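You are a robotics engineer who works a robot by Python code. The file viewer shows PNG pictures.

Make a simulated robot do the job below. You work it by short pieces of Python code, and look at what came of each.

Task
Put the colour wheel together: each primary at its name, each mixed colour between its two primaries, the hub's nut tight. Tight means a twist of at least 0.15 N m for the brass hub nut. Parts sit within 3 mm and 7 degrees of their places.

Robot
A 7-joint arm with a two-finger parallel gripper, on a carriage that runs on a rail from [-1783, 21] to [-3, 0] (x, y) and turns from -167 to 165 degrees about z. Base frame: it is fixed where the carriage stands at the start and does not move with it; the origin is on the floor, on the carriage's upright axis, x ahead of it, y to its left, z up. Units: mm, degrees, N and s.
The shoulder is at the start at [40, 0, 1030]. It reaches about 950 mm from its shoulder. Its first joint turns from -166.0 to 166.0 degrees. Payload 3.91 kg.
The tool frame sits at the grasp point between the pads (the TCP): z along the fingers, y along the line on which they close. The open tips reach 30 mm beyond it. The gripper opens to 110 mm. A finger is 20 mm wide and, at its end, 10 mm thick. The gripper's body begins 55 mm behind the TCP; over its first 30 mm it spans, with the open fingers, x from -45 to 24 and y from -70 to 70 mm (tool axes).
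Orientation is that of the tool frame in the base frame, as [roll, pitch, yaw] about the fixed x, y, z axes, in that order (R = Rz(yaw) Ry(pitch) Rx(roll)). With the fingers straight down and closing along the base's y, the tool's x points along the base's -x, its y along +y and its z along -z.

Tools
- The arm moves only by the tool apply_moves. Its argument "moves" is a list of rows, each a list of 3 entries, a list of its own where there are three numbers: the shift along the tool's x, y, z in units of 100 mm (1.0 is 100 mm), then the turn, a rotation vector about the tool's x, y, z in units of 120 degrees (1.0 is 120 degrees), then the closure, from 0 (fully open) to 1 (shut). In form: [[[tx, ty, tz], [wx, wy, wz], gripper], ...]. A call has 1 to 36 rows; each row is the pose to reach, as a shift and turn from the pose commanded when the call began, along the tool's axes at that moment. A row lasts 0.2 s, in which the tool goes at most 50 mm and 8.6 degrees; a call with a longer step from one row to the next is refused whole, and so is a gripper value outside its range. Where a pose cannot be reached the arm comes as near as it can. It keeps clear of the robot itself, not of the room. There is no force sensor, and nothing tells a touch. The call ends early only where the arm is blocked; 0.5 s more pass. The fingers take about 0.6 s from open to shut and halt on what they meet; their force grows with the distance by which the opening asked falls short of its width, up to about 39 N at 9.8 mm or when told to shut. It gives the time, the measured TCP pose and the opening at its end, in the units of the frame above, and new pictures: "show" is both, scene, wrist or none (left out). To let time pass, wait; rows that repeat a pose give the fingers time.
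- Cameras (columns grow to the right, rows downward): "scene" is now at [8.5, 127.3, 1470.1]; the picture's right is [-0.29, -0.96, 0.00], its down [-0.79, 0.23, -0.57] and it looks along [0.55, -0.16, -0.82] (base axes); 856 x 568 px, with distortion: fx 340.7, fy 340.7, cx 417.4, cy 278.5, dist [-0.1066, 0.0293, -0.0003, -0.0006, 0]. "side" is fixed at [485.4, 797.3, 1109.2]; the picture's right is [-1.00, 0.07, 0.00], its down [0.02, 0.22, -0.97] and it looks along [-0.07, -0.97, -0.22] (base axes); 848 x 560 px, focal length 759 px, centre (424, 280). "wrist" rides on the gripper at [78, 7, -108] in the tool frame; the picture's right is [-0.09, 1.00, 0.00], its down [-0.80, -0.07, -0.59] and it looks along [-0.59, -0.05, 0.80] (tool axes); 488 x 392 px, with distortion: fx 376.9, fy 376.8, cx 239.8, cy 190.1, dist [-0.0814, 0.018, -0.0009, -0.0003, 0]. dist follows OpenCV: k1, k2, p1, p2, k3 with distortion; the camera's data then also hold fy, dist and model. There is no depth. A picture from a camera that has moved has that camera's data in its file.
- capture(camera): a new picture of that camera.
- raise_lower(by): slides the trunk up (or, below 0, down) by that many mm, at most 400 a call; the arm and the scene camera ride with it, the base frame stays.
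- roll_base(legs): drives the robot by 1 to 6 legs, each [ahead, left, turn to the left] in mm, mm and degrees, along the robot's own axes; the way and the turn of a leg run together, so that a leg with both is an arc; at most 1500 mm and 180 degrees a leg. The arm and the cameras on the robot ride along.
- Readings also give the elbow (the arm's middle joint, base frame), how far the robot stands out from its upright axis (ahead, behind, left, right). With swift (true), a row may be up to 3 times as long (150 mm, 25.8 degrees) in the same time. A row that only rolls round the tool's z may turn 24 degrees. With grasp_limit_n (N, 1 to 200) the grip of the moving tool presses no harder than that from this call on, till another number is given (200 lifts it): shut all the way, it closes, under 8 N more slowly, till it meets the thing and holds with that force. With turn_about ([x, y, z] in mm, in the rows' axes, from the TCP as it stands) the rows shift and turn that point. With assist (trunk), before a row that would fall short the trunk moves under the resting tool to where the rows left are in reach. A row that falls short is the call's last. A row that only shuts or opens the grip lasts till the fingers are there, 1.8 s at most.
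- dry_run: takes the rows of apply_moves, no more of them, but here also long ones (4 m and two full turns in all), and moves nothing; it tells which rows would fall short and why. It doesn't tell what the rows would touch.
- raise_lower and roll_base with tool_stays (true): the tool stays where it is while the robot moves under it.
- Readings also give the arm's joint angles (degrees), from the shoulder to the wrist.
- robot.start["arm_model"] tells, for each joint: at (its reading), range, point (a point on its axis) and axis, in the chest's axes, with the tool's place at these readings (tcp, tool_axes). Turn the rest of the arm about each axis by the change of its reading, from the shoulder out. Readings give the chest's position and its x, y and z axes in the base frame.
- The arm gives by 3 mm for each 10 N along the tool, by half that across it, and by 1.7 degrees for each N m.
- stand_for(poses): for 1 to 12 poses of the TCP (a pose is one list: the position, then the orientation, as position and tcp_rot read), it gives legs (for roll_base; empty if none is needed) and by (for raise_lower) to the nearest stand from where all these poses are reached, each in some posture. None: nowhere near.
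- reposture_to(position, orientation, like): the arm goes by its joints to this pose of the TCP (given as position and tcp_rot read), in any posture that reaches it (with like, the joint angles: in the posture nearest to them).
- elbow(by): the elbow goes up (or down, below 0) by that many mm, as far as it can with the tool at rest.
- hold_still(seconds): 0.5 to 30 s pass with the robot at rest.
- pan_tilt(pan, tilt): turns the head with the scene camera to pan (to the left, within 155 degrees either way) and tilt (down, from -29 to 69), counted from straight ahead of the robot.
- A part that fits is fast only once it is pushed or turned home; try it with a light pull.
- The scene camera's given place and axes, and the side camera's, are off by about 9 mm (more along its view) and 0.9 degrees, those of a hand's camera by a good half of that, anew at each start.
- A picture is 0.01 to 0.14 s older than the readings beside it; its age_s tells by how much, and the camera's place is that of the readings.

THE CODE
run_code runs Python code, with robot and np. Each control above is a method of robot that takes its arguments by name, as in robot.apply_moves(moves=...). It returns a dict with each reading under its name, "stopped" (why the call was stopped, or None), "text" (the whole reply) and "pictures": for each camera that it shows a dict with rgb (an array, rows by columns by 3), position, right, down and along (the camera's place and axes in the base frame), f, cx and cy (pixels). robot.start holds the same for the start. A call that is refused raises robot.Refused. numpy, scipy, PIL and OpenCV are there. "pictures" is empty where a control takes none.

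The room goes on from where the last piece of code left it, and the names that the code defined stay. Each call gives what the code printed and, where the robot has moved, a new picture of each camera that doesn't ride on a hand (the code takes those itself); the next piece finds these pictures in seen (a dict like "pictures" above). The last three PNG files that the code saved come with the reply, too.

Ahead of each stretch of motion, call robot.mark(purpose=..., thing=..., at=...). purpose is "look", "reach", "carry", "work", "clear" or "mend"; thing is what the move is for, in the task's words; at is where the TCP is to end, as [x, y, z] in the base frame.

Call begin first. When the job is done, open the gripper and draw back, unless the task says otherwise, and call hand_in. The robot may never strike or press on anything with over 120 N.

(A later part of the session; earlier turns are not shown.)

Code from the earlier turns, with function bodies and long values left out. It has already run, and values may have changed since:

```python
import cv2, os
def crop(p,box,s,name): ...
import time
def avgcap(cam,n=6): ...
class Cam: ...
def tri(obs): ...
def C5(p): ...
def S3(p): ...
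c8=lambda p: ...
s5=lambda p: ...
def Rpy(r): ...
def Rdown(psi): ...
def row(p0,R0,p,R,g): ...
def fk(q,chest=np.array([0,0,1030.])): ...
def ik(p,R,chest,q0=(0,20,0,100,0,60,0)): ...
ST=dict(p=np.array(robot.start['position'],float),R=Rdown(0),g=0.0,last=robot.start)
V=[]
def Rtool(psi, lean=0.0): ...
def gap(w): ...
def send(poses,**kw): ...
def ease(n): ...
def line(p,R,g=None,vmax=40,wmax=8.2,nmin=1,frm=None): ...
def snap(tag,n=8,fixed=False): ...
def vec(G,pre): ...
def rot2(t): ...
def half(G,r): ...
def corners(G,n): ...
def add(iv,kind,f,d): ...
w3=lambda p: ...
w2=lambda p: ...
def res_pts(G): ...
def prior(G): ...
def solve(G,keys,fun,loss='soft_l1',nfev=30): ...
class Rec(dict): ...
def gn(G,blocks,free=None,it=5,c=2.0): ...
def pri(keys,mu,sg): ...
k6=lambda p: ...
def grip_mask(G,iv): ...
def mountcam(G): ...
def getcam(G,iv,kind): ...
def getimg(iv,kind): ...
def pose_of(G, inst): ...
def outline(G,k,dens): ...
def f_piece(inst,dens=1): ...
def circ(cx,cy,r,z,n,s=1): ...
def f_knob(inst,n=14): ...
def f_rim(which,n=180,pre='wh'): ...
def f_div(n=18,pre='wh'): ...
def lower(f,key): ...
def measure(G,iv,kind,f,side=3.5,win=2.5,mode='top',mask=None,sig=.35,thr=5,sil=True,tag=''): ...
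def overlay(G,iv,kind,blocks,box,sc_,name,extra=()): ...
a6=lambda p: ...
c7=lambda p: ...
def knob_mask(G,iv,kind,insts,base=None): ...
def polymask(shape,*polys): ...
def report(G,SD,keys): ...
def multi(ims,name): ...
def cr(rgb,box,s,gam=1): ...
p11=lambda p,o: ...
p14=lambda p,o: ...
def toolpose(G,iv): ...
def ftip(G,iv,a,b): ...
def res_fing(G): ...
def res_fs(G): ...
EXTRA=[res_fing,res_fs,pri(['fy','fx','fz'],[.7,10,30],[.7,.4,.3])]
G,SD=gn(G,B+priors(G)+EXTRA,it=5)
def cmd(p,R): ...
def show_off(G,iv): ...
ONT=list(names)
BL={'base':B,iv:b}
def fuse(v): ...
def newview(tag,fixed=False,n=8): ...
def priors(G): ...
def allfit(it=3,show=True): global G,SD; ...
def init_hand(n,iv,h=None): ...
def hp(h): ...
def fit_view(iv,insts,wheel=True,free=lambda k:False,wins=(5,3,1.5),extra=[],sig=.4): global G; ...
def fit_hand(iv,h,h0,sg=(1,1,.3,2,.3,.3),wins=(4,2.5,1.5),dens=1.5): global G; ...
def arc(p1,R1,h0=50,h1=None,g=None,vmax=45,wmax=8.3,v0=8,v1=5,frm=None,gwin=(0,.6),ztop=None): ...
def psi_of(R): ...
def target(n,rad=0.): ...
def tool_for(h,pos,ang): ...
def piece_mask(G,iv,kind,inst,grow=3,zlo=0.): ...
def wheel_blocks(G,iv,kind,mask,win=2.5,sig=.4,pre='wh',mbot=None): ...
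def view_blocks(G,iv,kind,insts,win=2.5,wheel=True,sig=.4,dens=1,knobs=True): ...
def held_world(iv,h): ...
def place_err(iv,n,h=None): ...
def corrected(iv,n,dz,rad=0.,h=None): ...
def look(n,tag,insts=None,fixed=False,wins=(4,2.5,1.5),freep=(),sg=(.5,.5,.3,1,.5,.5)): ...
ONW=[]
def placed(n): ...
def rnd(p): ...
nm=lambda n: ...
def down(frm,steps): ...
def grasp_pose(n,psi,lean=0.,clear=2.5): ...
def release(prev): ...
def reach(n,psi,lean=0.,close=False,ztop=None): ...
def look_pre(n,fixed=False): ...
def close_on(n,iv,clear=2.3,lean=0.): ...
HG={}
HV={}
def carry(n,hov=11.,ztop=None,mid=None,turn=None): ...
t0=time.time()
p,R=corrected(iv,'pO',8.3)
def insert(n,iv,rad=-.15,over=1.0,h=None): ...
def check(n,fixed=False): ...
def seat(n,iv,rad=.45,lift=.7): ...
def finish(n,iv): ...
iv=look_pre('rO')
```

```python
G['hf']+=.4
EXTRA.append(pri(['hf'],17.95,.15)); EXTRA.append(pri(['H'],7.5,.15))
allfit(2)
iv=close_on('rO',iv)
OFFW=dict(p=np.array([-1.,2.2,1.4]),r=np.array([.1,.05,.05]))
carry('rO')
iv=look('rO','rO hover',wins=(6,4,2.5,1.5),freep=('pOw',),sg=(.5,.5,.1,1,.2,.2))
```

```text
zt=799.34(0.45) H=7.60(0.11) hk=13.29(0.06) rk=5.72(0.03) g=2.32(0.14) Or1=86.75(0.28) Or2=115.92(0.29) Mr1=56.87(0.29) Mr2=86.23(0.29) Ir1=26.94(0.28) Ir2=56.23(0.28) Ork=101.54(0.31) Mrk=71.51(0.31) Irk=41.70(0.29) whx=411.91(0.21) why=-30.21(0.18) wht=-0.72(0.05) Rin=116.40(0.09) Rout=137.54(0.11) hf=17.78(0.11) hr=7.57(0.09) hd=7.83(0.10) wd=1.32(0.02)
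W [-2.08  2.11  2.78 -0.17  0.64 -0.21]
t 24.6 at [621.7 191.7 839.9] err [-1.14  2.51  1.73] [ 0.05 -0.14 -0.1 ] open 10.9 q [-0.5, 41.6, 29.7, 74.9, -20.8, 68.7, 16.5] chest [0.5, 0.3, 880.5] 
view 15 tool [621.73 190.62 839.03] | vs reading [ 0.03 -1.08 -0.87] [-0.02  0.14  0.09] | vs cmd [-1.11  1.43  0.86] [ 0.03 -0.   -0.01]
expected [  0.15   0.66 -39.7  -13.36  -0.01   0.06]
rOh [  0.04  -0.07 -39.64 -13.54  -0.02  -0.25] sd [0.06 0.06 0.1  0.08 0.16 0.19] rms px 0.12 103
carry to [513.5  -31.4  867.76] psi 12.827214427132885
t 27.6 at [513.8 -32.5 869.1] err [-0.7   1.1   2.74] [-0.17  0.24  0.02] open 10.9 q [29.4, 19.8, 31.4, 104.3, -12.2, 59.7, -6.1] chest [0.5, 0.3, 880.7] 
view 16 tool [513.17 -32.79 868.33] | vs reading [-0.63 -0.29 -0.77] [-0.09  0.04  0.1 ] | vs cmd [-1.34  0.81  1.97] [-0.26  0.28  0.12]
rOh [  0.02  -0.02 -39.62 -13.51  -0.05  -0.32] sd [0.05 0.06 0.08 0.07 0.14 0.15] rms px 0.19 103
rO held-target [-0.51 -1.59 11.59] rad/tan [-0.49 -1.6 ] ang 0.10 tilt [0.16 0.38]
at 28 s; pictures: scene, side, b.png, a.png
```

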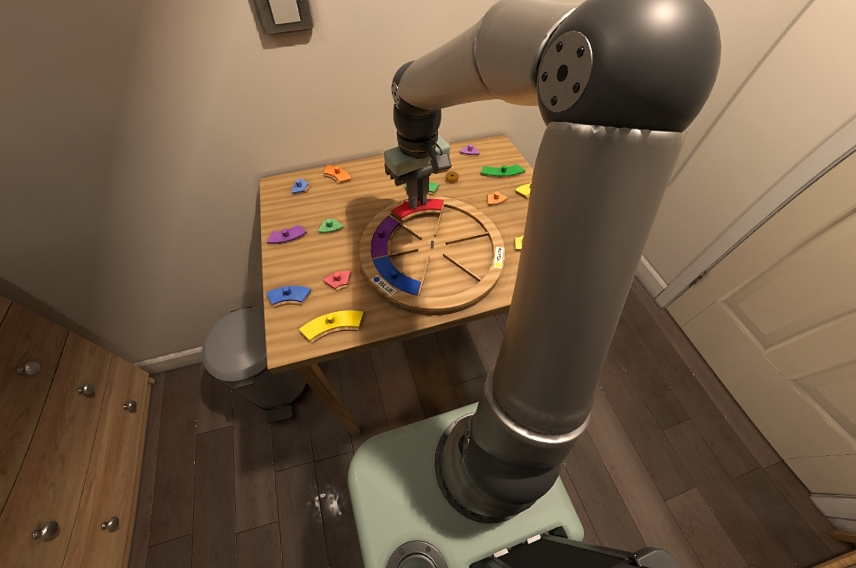

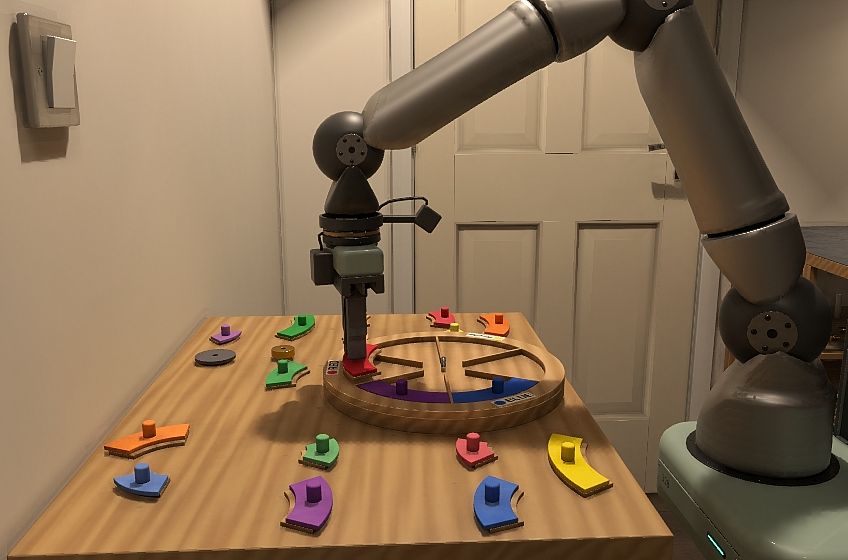

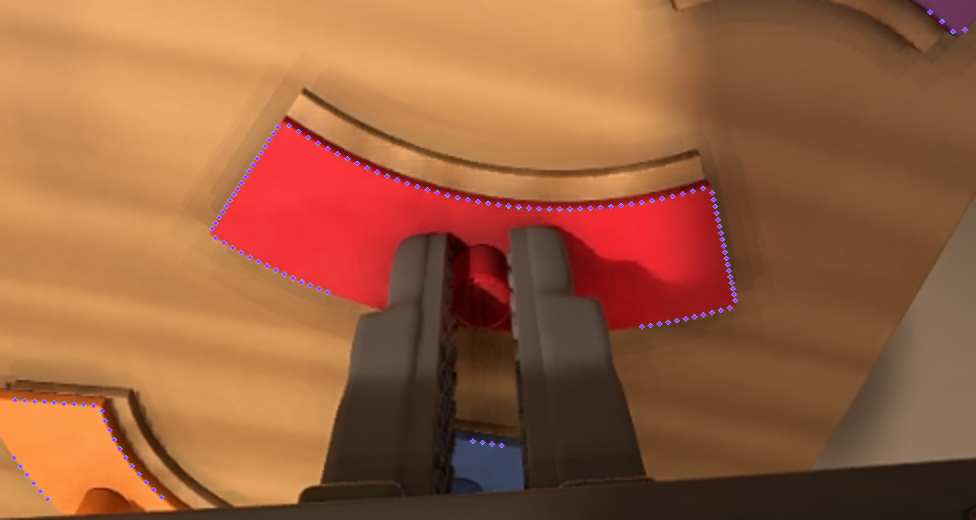

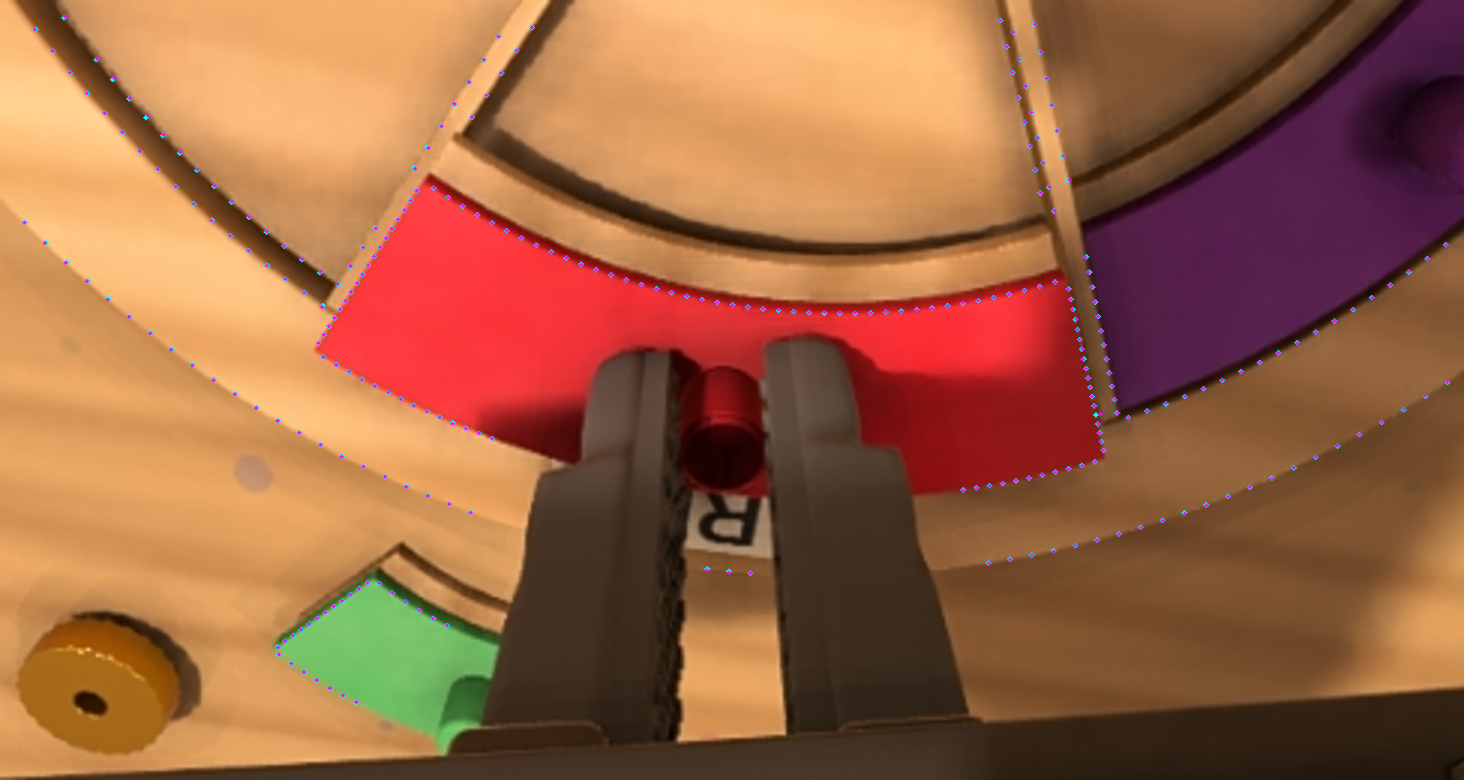

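```python
def f_inner(inst,dens=1.5):
    def f(G):
        k=inst[1]; r=G[k+'r1']; a=np.linspace(-1,1,dict(O=40,M=26,I=12)[k])*(half(G,r)-2.5/r)
        P=np.c_[r*np.cos(a)-G[k+'rk'],r*np.sin(a),np.full(len(a),G['H'])]; N=-np.c_[np.cos(a),np.sin(a),0*a]
        R,t=pose_of(G,inst); return P@R.T+t,N@R.T
    return f
def wheel_blocks(G,iv,kind,mask,win=2.5,sig=.4,pre='wh',mbot=None):
    B=[]; W_=kind=='W'; mbot=mask if mbot is None else mbot
    for f,h,t in ((f_rim('i',240 if W_ else 180,pre=pre),'hr','ri'),(f_rim('o',240 if W_ else 180,pre=pre),'hr','ro'),(f_div(24 if W_ else 18,pre=pre),'hd','dv')):
        B.append(measure(G,iv,kind,f,side=G[h],win=win,mask=mbot if t!='ro' else mask,sig=sig,sil='lum' if W_ else False,thr=4,tag=t))
        if t!='ro' and kind!='C': B.append(measure(G,iv,kind,lower(f,lambda G,h=h:G[h]),side=G[h],win=min(win,2),mode='bot',mask=cv2.dilate((mbot&~mask).astype(np.uint8),np.ones((15,15),np.uint8)).astype(bool)|mask,sig=sig*3,thr=5,tag=t+'b'))
        if t!='ro' and W_ and (mbot&~mask).any(): B.append(measure(G,iv,kind,f,side=G[h],win=min(win,2.5),mask=mask|~mbot,sig=sig*1.8,sil='lum',thr=4,tag=t+'p'))
    return [b for b in B if b]
def view_blocks(G,iv,kind,insts,win=2.5,wheel=True,sig=.4,dens=1,knobs=True):
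    base=grip_mask(G,iv) if kind=='W' else V[iv].get('m'+kind)
    if base is None: base=np.zeros(getimg(iv,kind).shape[:2],bool)
    for n in insts:
        if n.endswith('h'): base=base|piece_mask(G,iv,kind,n)
    insts=[n for n in insts if not n.endswith('h')]
    m=knob_mask(G,iv,kind,insts,base); B=[]; mb=m.copy()
    for n in insts:
        if n.endswith('w'):
            mb|=piece_mask(G,iv,kind,n,4)
            nxt=n[0]+dict(O='M',M='I',I='X')[n[1]]+'w'
            if nxt not in insts: B.append(measure(G,iv,kind,f_inner(n),side=3.5,win=max(win,2.5),mask=m,sig=sig,tag=n,thr=2.5))
        else: B.append(measure(G,iv,kind,f_piece(n,dens),side=3.5,win=win,mask=m,sig=sig,tag=n))
        if knobs and kind!='C': B.append(measure(G,iv,kind,f_knob(n),side=10,win=min(win,2),mask=base,sig=sig*2,tag=n+'k'))
    if wheel: B+=wheel_blocks(G,iv,kind,m,win,sig,mbot=mb)
    return [b for b in B if b]
def wpose(n):
    pos,ang=target(n); return np.r_[rot2(-ang)@(np.array([G[n+'wx'],G[n+'wy']])-pos[:2]),G[n+'wt']-ang]
def look(n,tag,fixed=False,wins=(4,2.5,1.5),sg=(.5,.5,.1,1,.2,.2),iv=None):
    if iv is None: iv=newview(tag,fixed)
    h=n+'h'; freep=list(ONW)
    b,_=fit_view(iv,ONT+ONW+[h],wins=wins,free=lambda k:k[:-1] in freep,extra=[pri([q+a for a in 'xyt'],[G[q+a] for a in 'xyt'],[.4,.4,.4]) for q in freep]); BL[iv]=b
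    show_off(G,iv); bh=fit_hand(iv,h,hp(h),sg=sg); place_err(iv,n)
    print('placed rad/tan/ang:',{q[:2]:wpose(q[:2]).round(1).tolist() for q in ONW if any(x.tag==q for x in b)})
    overlay(G,iv,'W',b+[bh],(0,0,488,260),3,'a.png'); return iv
pos,ang=target('pO',-1.3); G.update(pOwx=pos[0],pOwy=pos[1],pOwt=ang-.2)
iv=look('rO','',iv=iv)
p,R=corrected(iv,'rO',8.7,rad=-.1)
send([(p,R,1.)])
iv=look('rO','rO rim')
```

```text
view 16 tool [513.18 -32.78 868.32] | vs reading [-0.62 -0.28 -0.78] [-0.1   0.04  0.09] | vs cmd [-1.33  0.82  1.96] [-0.27  0.28  0.12]
rOh [  0.02  -0.02 -39.61 -13.52  -0.06  -0.36] sd [0.05 0.06 0.08 0.07 0.14 0.15] rms px 0.19 103
rO held-target [-0.5  -1.59 11.6 ] rad/tan [-0.48 -1.6 ] ang 0.09 tilt [0.12 0.39]
placed rad/tan/ang: {'pO': [-1.5, -0.0, -0.2]}
t 28.0 at [512.7 -31.2 865.8] err [-2.21  0.8   2.33] [-0.15  0.14  0.12] open 10.9 q [29.1, 20.0, 31.3, 104.6, -12.4, 59.2, -5.6] chest [0.6, 0.3, 880.7] 
view 17 tool [512.97 -30.5  865.37] | vs reading [ 0.27  0.7  -0.43] [-0.1   0.05  0.1 ] | vs cmd [-1.93  1.5   1.9 ] [-0.25  0.2   0.21]
rOh [ -0.    -0.02 -39.57 -13.51  -0.05  -0.36] sd [0.05 0.06 0.08 0.07 0.14 0.15] rms px 0.11 103
rO held-target [-0.66  0.7   8.68] rad/tan [-0.67  0.69] ang 0.10 tilt [0.04 0.35]
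placed rad/tan/ang: {'pO': [-1.5, 0.2, -0.1]}
at 28 s; pictures: scene, side, a.png
```

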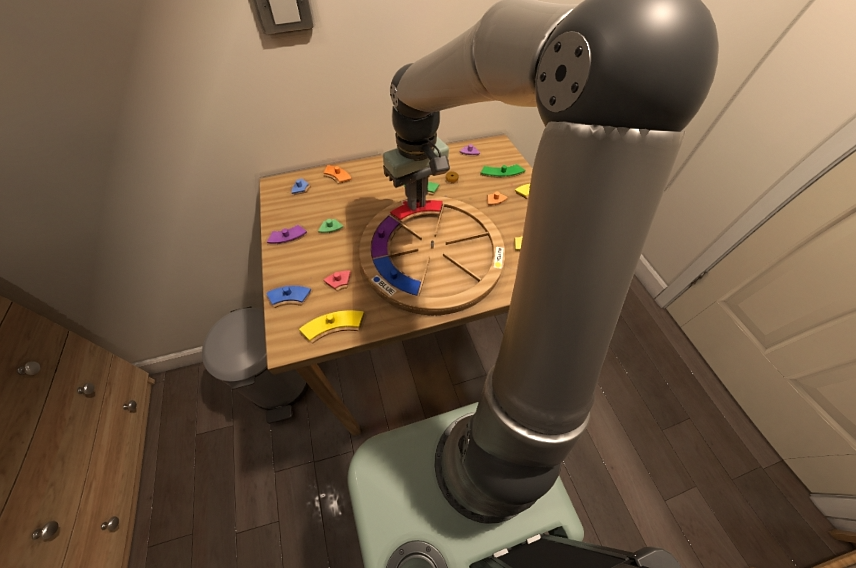

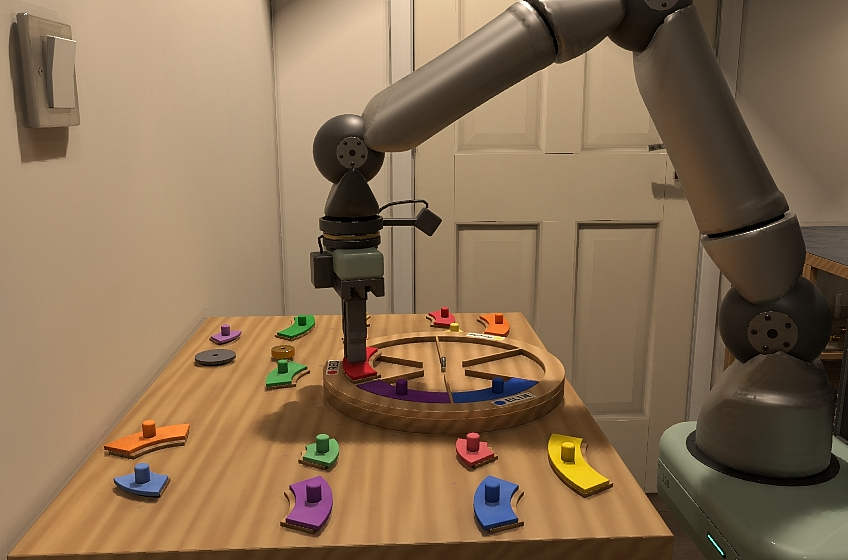

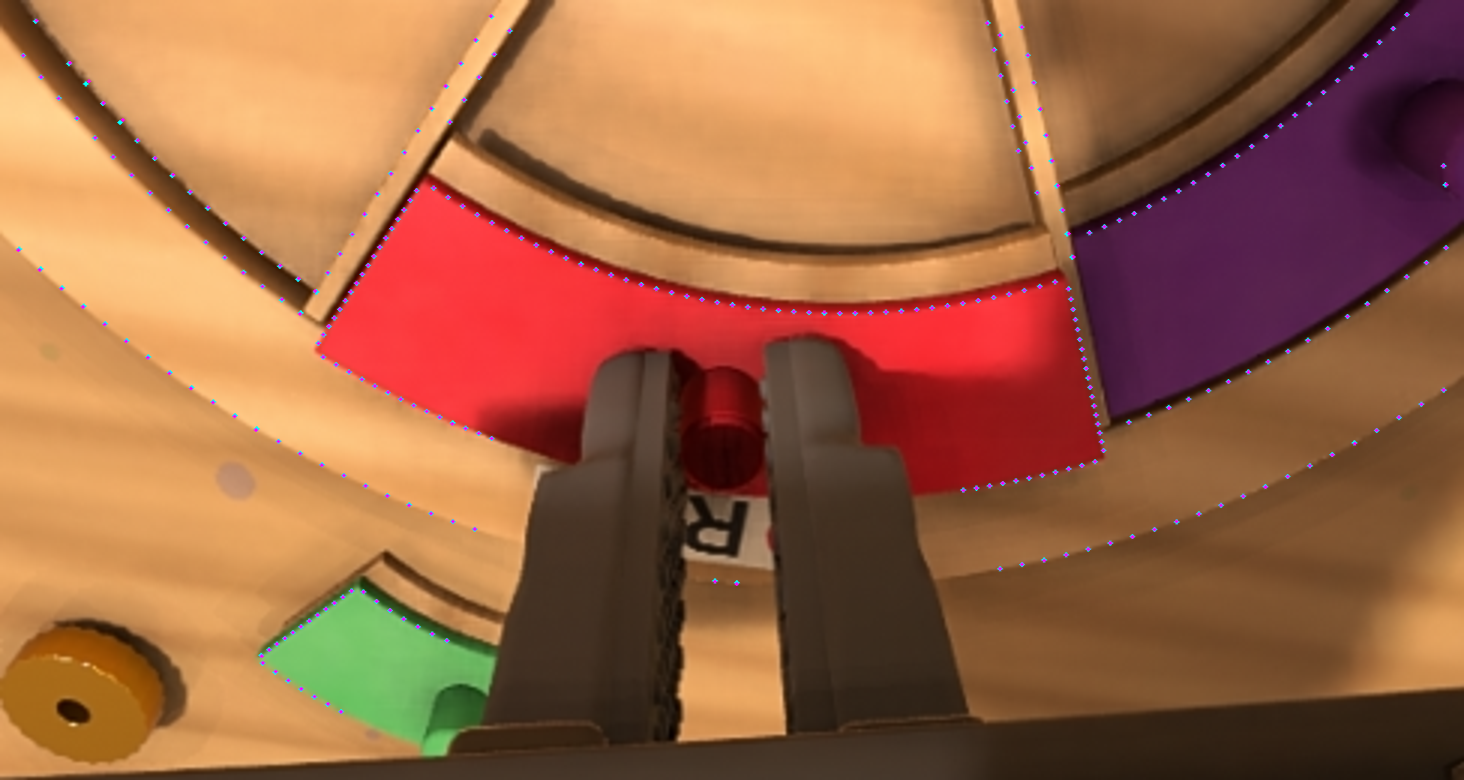

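```python
def insert(n,iv,rad=-.15,over=.8,gain=.8,out=.6):
    p,R=corrected(iv,n,-over,rad); p0=ST['p'].copy(); D=p0[2]-p[2]; p[:2]=p0[:2]+gain*(p-p0)[:2]
    a=np.radians(target(n)[1]); o=np.array([np.cos(a),np.sin(a)])*out
    at=lambda z,k:np.r_[p[:2]+k*o,p[2]+over+z]
    top=D-over
    rows=[(at(min(top,max(8.3,top-2)),0),R,1.),(at(5.5,0),R,1.),(at(2.3,.6),R,1.),(at(-over,1),R,1.)]
    send(rows)
insert('rO',iv)
iv=check('rO')
```

```text
t 29.0 at [513.2 -32.2 857.8] err [-2.72  0.37  3.81] [-0.15  0.14  0.22] open 10.9 q [29.0, 20.6, 31.0, 105.2, -12.7, 58.0, -5.5] chest [0.3, 0.3, 880.7] 
view 18 tool [513.2  -31.83 857.23] | vs reading [ 0.    0.37 -0.57] [-0.04  0.02  0.09] | vs cmd [-2.72  0.73  3.24] [-0.18  0.16  0.31]
rO held-target [-0.41 -0.59  0.54] rad/tan [-0.4 -0.6] ang 0.10 tilt [-0.    0.29]
at 29 s; pictures: scene, side, a.png
```

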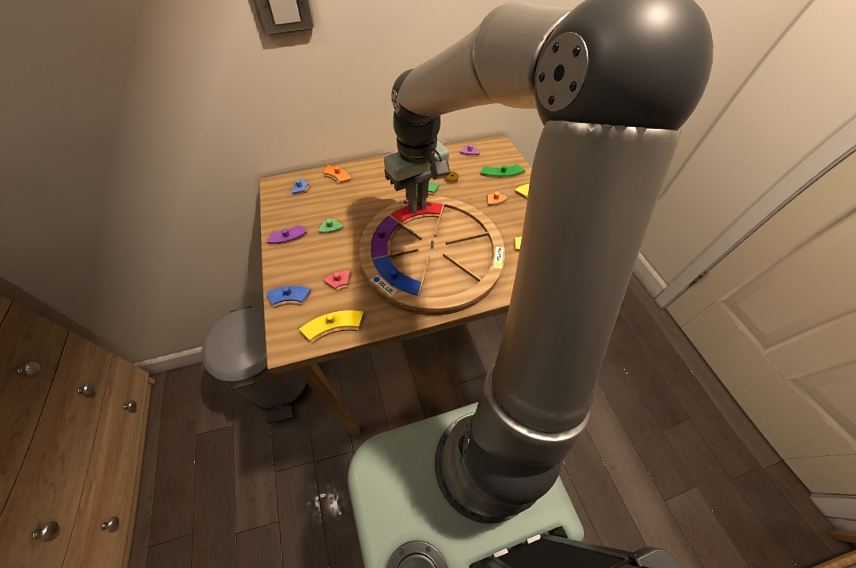

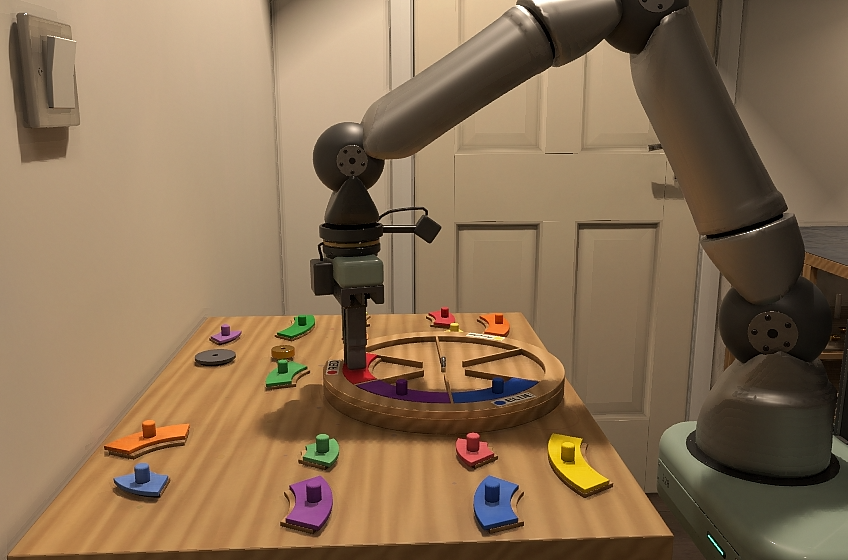

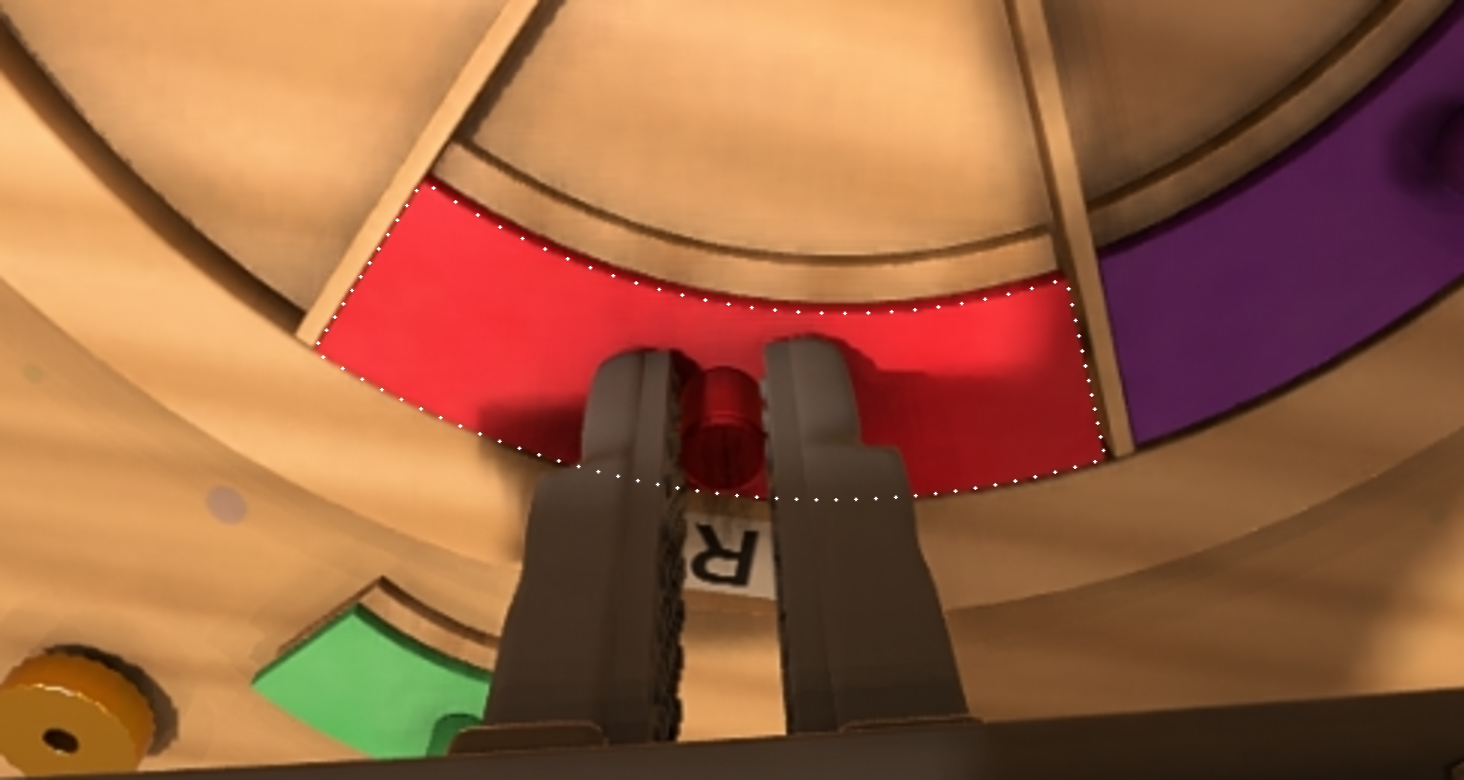

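```python
finish('rO',iv)
OFF=dict(p=np.array([-1.6,1.8,1.0]),r=np.array([0,.05,.05]))
reach('gO',5)
iv=look_pre('gO')
assert np.abs(hp('gOh')[:2]).max()<4 and -42<G['gOhz']<-37
iv=close_on('gO',iv)
OFFW=dict(p=np.array([-1.1,1.9,1.6]),r=np.array([0,.1,.05]))
carry('gO')
iv=look('gO','gO hover',wins=(6,4,2.5,1.5))
```

```text
t 29.6 at [512.3 -31.7 856.1] err [-3.62  0.87  2.11] [-0.15  0.14  0.22] open 23.7 q [29.1, 20.6, 31.0, 105.4, -12.7, 57.8, -5.5] chest [0.4, 0.3, 880.7] 
t 32.3 at [ 594.8 -274.1  838.9] err [-2.94  2.11  0.46] [0.09 0.16 0.25] open 23.9 q [39.7, 41.9, 22.8, 72.3, -15.9, 69.1, -21.6] chest [0.5, 0.3, 880.4] 
view 19 tool [ 595.89 -274.66  838.68] | vs reading [ 1.09 -0.56 -0.22] [ 0.06  0.06 -0.01] | vs cmd [-1.85  1.55  0.24] [0.16 0.22 0.24]
in tool [  0.01   0.34 -39.34 164.15  -0.17  -0.16]
t 33.6 at [ 594.8 -274.1  838.8] err [-2.94  2.11  0.36] [0.09 0.16 0.25] open 10.6 q [39.7, 41.9, 22.8, 72.3, -15.9, 69.1, -21.6] chest [0.5, 0.3, 880.4] 
view 20 tool [ 595.13 -274.04  839.17] | vs reading [0.33 0.06 0.37] [0.08 0.06 0.03] | vs cmd [-2.61  2.17  0.73] [0.17 0.22 0.28]
expected [  0.71  -0.35 -39.83 164.11  -0.19  -0.16]
gOh [  0.06  -0.01 -39.43 163.92  -0.2   -0.46] sd [0.05 0.13 0.11 0.16 0.24 0.21] rms px 0.18 97
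carry to [310.56 -28.98 867.55] psi 15.35877956138823
t 37.1 at [309.7 -29.8 866.5] err [-1.96  1.08  0.55] [-0.11  0.11  0.19] open 10.6 q [42.8, -13.5, 32.4, 138.6, 8.8, 53.5, -31.9] chest [0.5, 0.3, 880.6] 
view 21 tool [309.85 -29.52 866.1 ] | vs reading [ 0.15  0.28 -0.4 ] [-0.03  0.03 -0.05] | vs cmd [-1.8   1.36  0.15] [-0.14  0.14  0.14]
gOh [ -0.03   0.04 -39.34 163.96  -0.21  -0.62] sd [0.04 0.09 0.08 0.12 0.17 0.15] rms px 0.27 98
gO held-target [-0.79 -0.6   9.64] rad/tan [0.78 0.61] ang 0.12 tilt [-0.11  0.11]
placed rad/tan/ang: {'bO': [-0.3, -1.3, 0.2]}
at 37 s; pictures: scene, side, b.png, a.png
```

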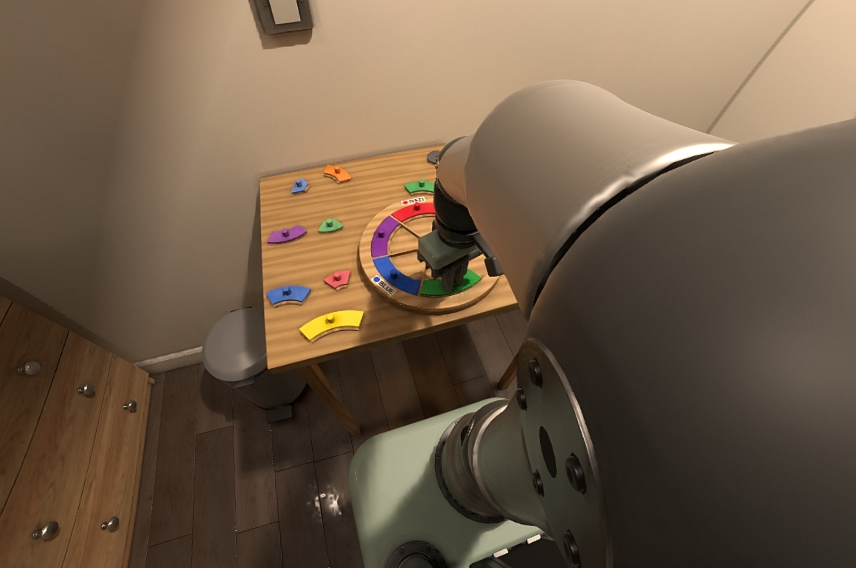

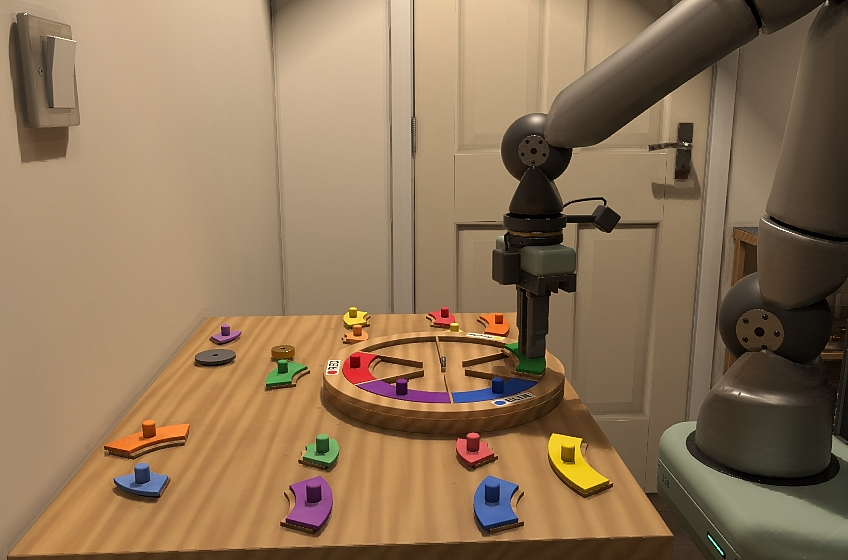

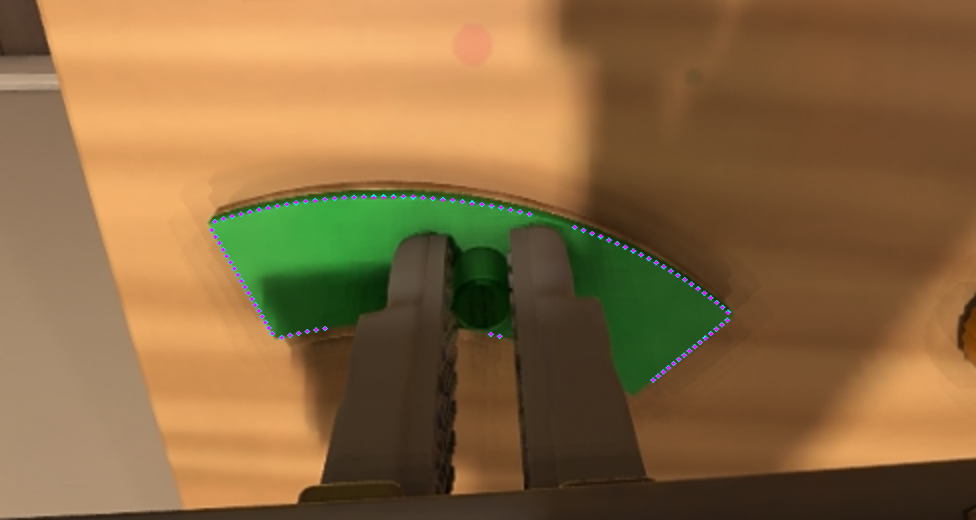

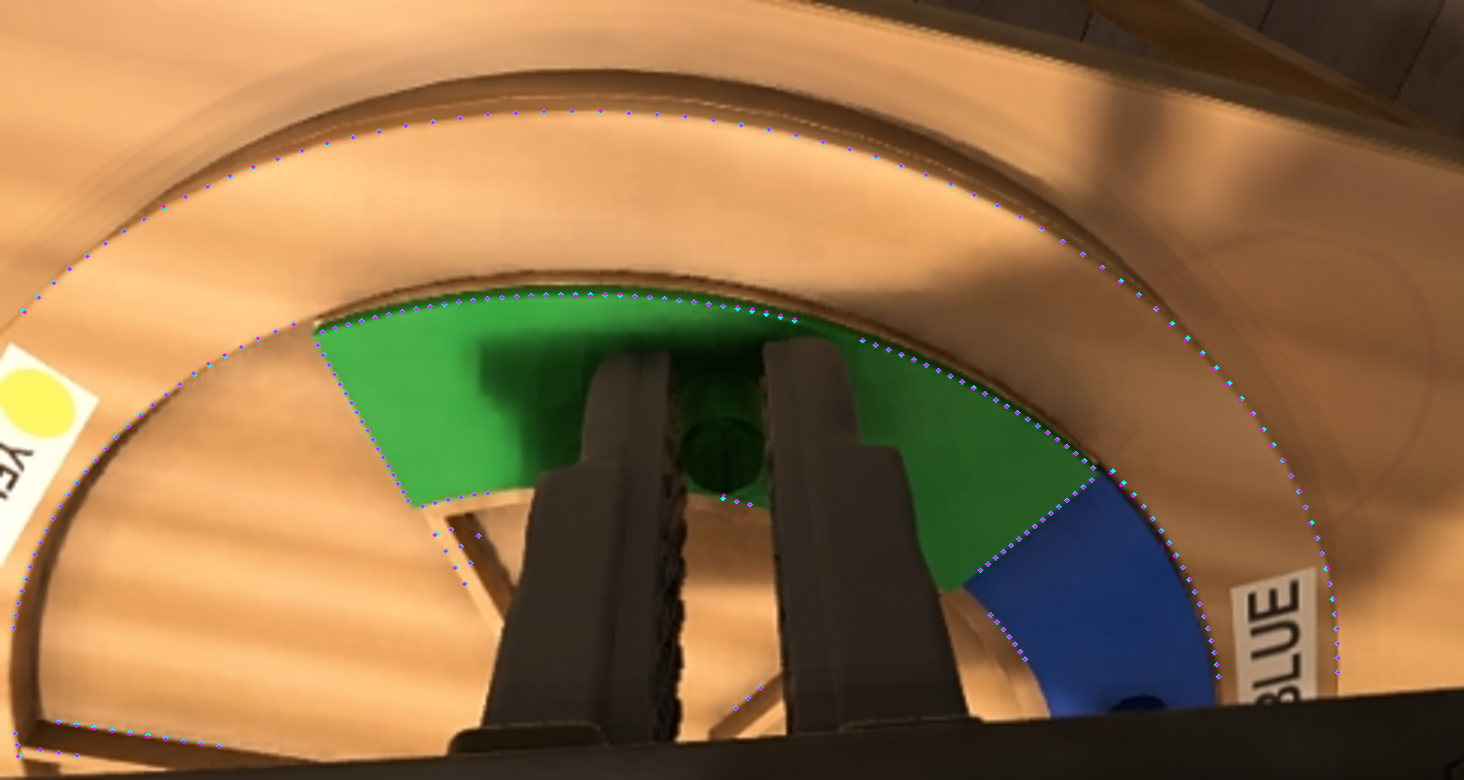

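```python
def margins(n,iv,lim=None):
    # clearances (mm) of the held piece: outer arc, +side, -side
    R,t=held_world(iv,n+'h'); k=n[1]; pos,ang=target(n)
    P=outline(G,k,1)[0]; P[:,2]=0 if k=='O' else 3.; X=(P@R.T+t)[:,:2]; C=np.array([G['whx'],G['why']]); L=(X-C)@rot2(ang)
    s1=(L@np.array([.5,-np.cos(np.pi/6)])).min()-G['wd']; s2=(L@np.array([.5,np.cos(np.pi/6)])).min()-G['wd']
    if k=='O': o=G['Rin']-np.linalg.norm(L,axis=1).max()
    else:
        q=n[0]+dict(M='O',I='M')[k]; c=np.array([G[q+'wx'],G[q+'wy']])-rot2(G[q+'wt'])@np.array([G[q[1]+'rk'],0]); o=G[q[1]+'r1']-np.linalg.norm(X-c,axis=1).max()
    m=np.array([o,s1,s2]); print('clearances outer,+,-',m); return m
def align(n,iv,rad=-.15,gain=.85,z=8.6):
    p,R=corrected(iv,n,z,rad); p0=ST['p']; p[:2]=p0[:2]+gain*(p-p0)[:2]; p[2]=min(p[2],p0[2])
    send([(p,R,1.)]); iv=look(n,n+' rim'); return iv,margins(n,iv)
def close_on(n,iv,clear=2.3,lean=0.):
    Rt,tt=toolpose(G,iv); want,_=grasp_pose(n,psi_of(Rt),lean,clear); d=want-tt
    yv=Rt[:,1]; dy=d@yv; mv=yv*dy*(abs(dy)>1.)+np.array([0,0,d[2]])*(d[2]<-1.2)
    p=ST['p']+mv; rows=[(p,ST['R'],gap(19))] if np.linalg.norm(mv)>0 else []
    send(rows+[(p,ST['R'],1.)])
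    iv=newview(n+' grip'); ks=[n+a for a in 'xyt']; keep={k:G[k] for k in ks}
    ext=[pri(ks,[G[k] for k in ks],[.5,.5,1.])]
    fit_view(iv,ONT+ONW,wins=(5,3,1.5),free=lambda k:k in ks,extra=ext,sig=.35); show_off(G,iv)
    h0=init_hand(n,iv); print('expected',h0); G.update(keep); ONT.remove(n)
    bh=fit_hand(iv,n+'h',h0,sg=(1,1,.15,3,.25,.25),wins=(3,1.5)); HG[n]=hp(n+'h'); HV[n]=iv
    overlay(G,iv,'W',[bh],(0,0,488,260),2,'b.png'); return iv
m=margins('gO',iv)
iv,m=align('gO',iv)
if m.min()>0.1:
    insert('gO',iv); iv=check('gO')
```

```text
clearances outer,+,- [-0.41  0.81  1.93]
t 37.5 at [311.2 -29.1 866.2] err [-1.26  1.27  1.29] [-0.01  0.14  0.31] open 10.6 q [42.8, -13.3, 32.4, 138.5, 8.7, 53.5, -31.8] chest [0.6, 0.3, 880.6] 
view 22 tool [310.88 -29.68 865.81] | vs reading [-0.32 -0.58 -0.39] [-0.11  0.06 -0.06] | vs cmd [-1.58  0.69  0.9 ] [-0.12  0.2   0.25]
gOh [ -0.05   0.05 -39.3  163.95  -0.22  -0.66] sd [0.04 0.09 0.08 0.11 0.17 0.15] rms px 0.26 97
gO held-target [ 0.18 -0.75  9.4 ] rad/tan [-0.19  0.74] ang 0.10 tilt [-0.1   0.09]
placed rad/tan/ang: {'bO': [-0.4, -1.3, 0.2]}
clearances outer,+,- [0.37 0.22 1.55]
t 38.5 at [310.5 -28.6 855.8] err [-1.33  1.16  1.09] [ 0.02  0.04 -0.09] open 10.6 q [42.8, -12.2, 33.1, 139.3, 8.3, 51.6, -30.5] chest [0.4, 0.3, 880.7] 
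view 23 tool [311.1  -28.46 856.52] | vs reading [0.6  0.14 0.72] [-0.05 -0.   -0.06] | vs cmd [-0.73  1.3   1.81] [-0.03  0.04 -0.15]
gO held-target [0.52 0.53 0.11] rad/tan [-0.51 -0.54] ang -0.40 tilt [-0.26  0.01]
at 39 s; pictures: scene, side, a.png
```

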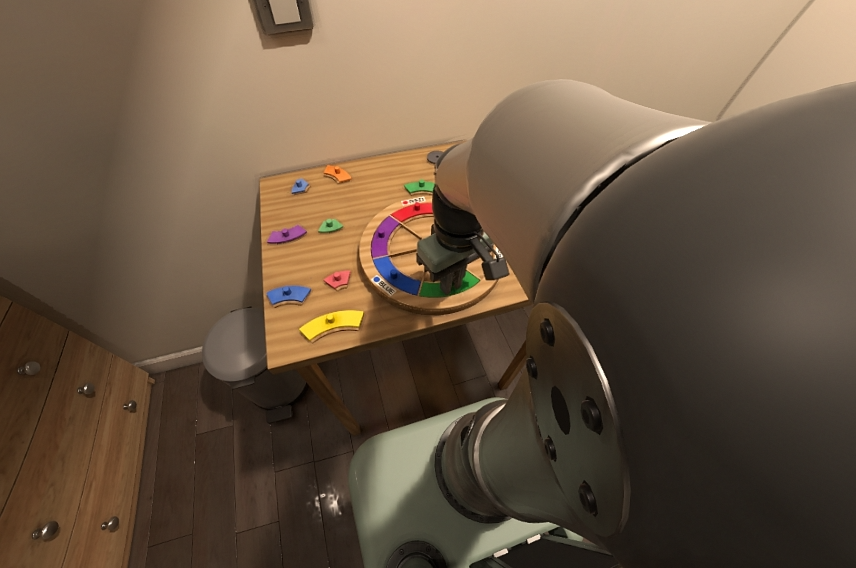

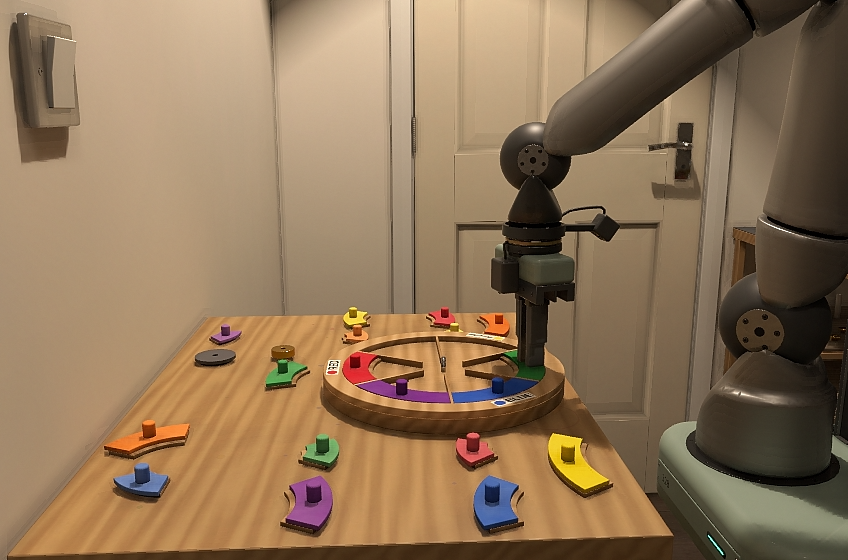

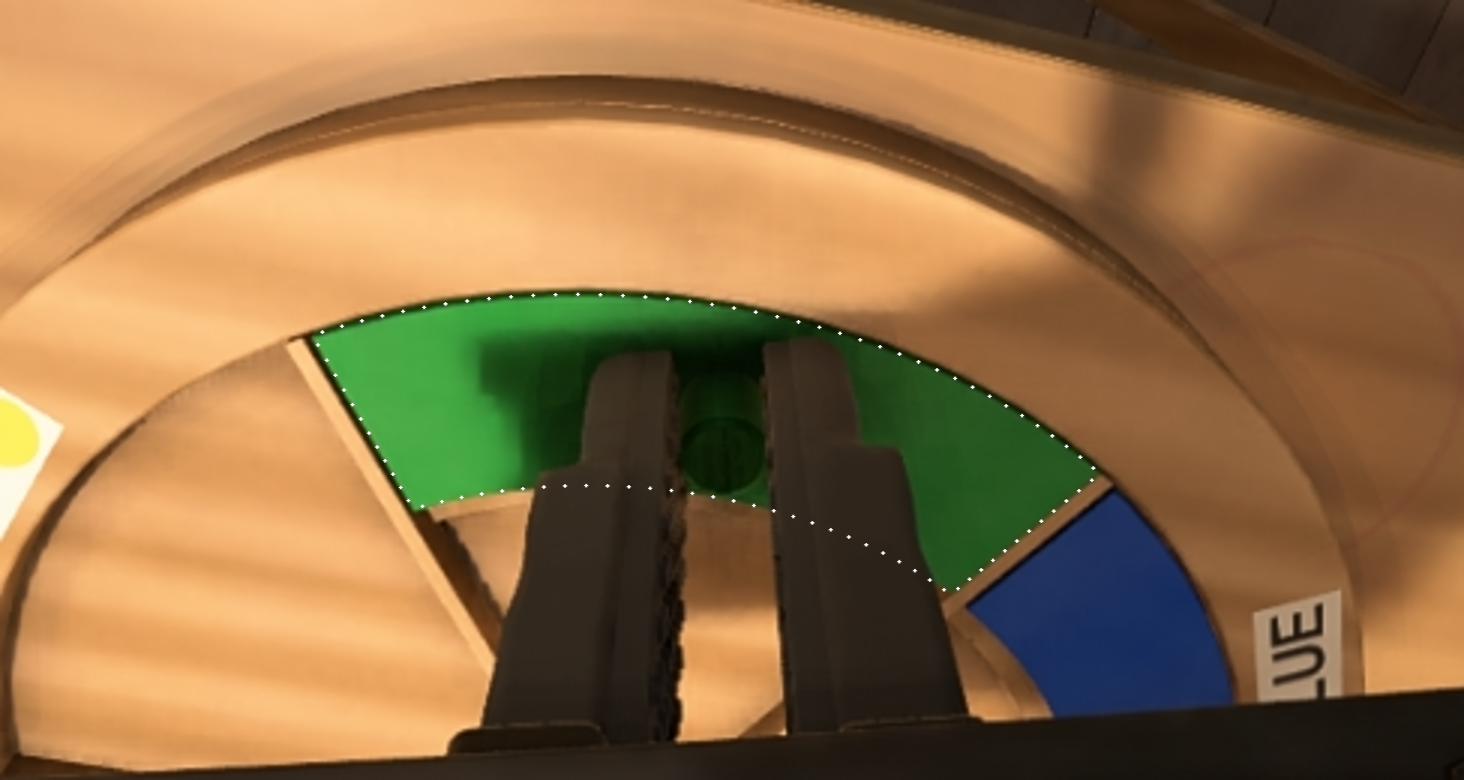

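```python
def fetch(n,psi,lean=0.,**kw):
    reach(n,psi,lean); iv=look_pre(n)
    if not lean: assert np.abs(hp(n+'h')[:2]).max()<4.5 and -42.5<G[n+'hz']<-37
    iv=close_on(n,iv,lean=lean); assert 9<ST['last']['opening']<13
    return iv
def bring(n,**kw):
    carry(n,**kw); iv=look(n,n+' hover',wins=(6,4,2.5,1.5)); return iv,margins(n,iv)
def put(n,iv,m,rad=-.15,need=.1,out=.7):
    for k in range(3):
        if m.min()>need: break
        iv,m=align(n,iv,rad)
    if m.min()>need-.2:
        insert(n,iv,rad,out=out); iv=check(n)
    else: print('NOT INSERTED')
    return iv
finish('gO',iv)
fetch('yO',30)
OFFW=dict(p=np.array([-1.2,1.6,1.3]),r=np.array([0,.1,.05]))
iv,m=bring('yO')
```

```text
t 39.3 at [310.8 -29.1 856.2] err [-1.03  0.66  1.49] [ 0.02  0.04 -0.09] open 23.5 q [42.8, -12.1, 33.1, 139.4, 8.3, 51.5, -30.4] chest [0.5, 0.3, 880.6] 
t 41.8 at [317.4 179.1 840.3] err [-3.27  0.53  1.86] [-0.22  0.04  0.05] open 23.5 q [33.5, 1.0, 66.8, 132.1, -1.5, 47.6, 4.3] chest [0.6, 0.3, 880.8] 
view 24 tool [318.65 178.83 839.18] | vs reading [ 1.25 -0.27 -1.12] [0.03 0.07 0.05] | vs cmd [-2.03  0.26  0.74] [-0.19  0.11  0.1 ]
in tool [  1.23   1.08 -39.83 -29.62   0.14  -0.15]
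t 43.1 at [318.  179.1 840. ] err [-2.17 -0.35  1.56] [-0.26 -0.1   0.15] open 11.0 q [33.3, 1.2, 66.9, 132.0, -1.8, 47.6, 4.6] chest [0.5, 0.3, 880.8] 
view 25 tool [319.01 179.61 839.11] | vs reading [ 1.01  0.51 -0.89] [0.06 0.05 0.05] | vs cmd [-1.15  0.16  0.67] [-0.2  -0.05  0.2 ]
expected [  0.43  -0.17 -39.77 -29.57   0.22  -0.02]
yOh [  0.38  -0.15 -39.66 -29.6   -0.    -0.51] sd [0.06 0.06 0.1  0.06 0.14 0.18] rms px 0.19 101
carry to [ 360.2  -117.36  867.79] psi -91.11482717926158
t 47.6 at [ 359.2 -116.5  866.9] err [-2.2   2.46  0.41] [0.09 0.   0.16] open 10.6 q [72.7, -1.4, 51.6, 128.3, 2.1, 52.8, 68.6] chest [0.5, 0.3, 880.8] 
view 26 tool [ 360.03 -117.28  866.66] | vs reading [ 0.83 -0.78 -0.24] [0.06 0.02 0.12] | vs cmd [-1.37  1.68  0.17] [0.15 0.02 0.28]
yOh [  0.13  -0.03 -39.5  -29.65  -0.27  -0.76] sd [0.06 0.06 0.08 0.06 0.13 0.16] rms px 0.38 100
yO held-target [-0.06  0.37 10.03] rad/tan [-0.29 -0.24] ang 0.18 tilt [0.19 0.1 ]
placed rad/tan/ang: {'gO': [-0.7, -0.6, -0.3]}
clearances outer,+,- [0.46 0.98 0.65]
at 48 s; pictures: scene, side, b.png, a.png
```

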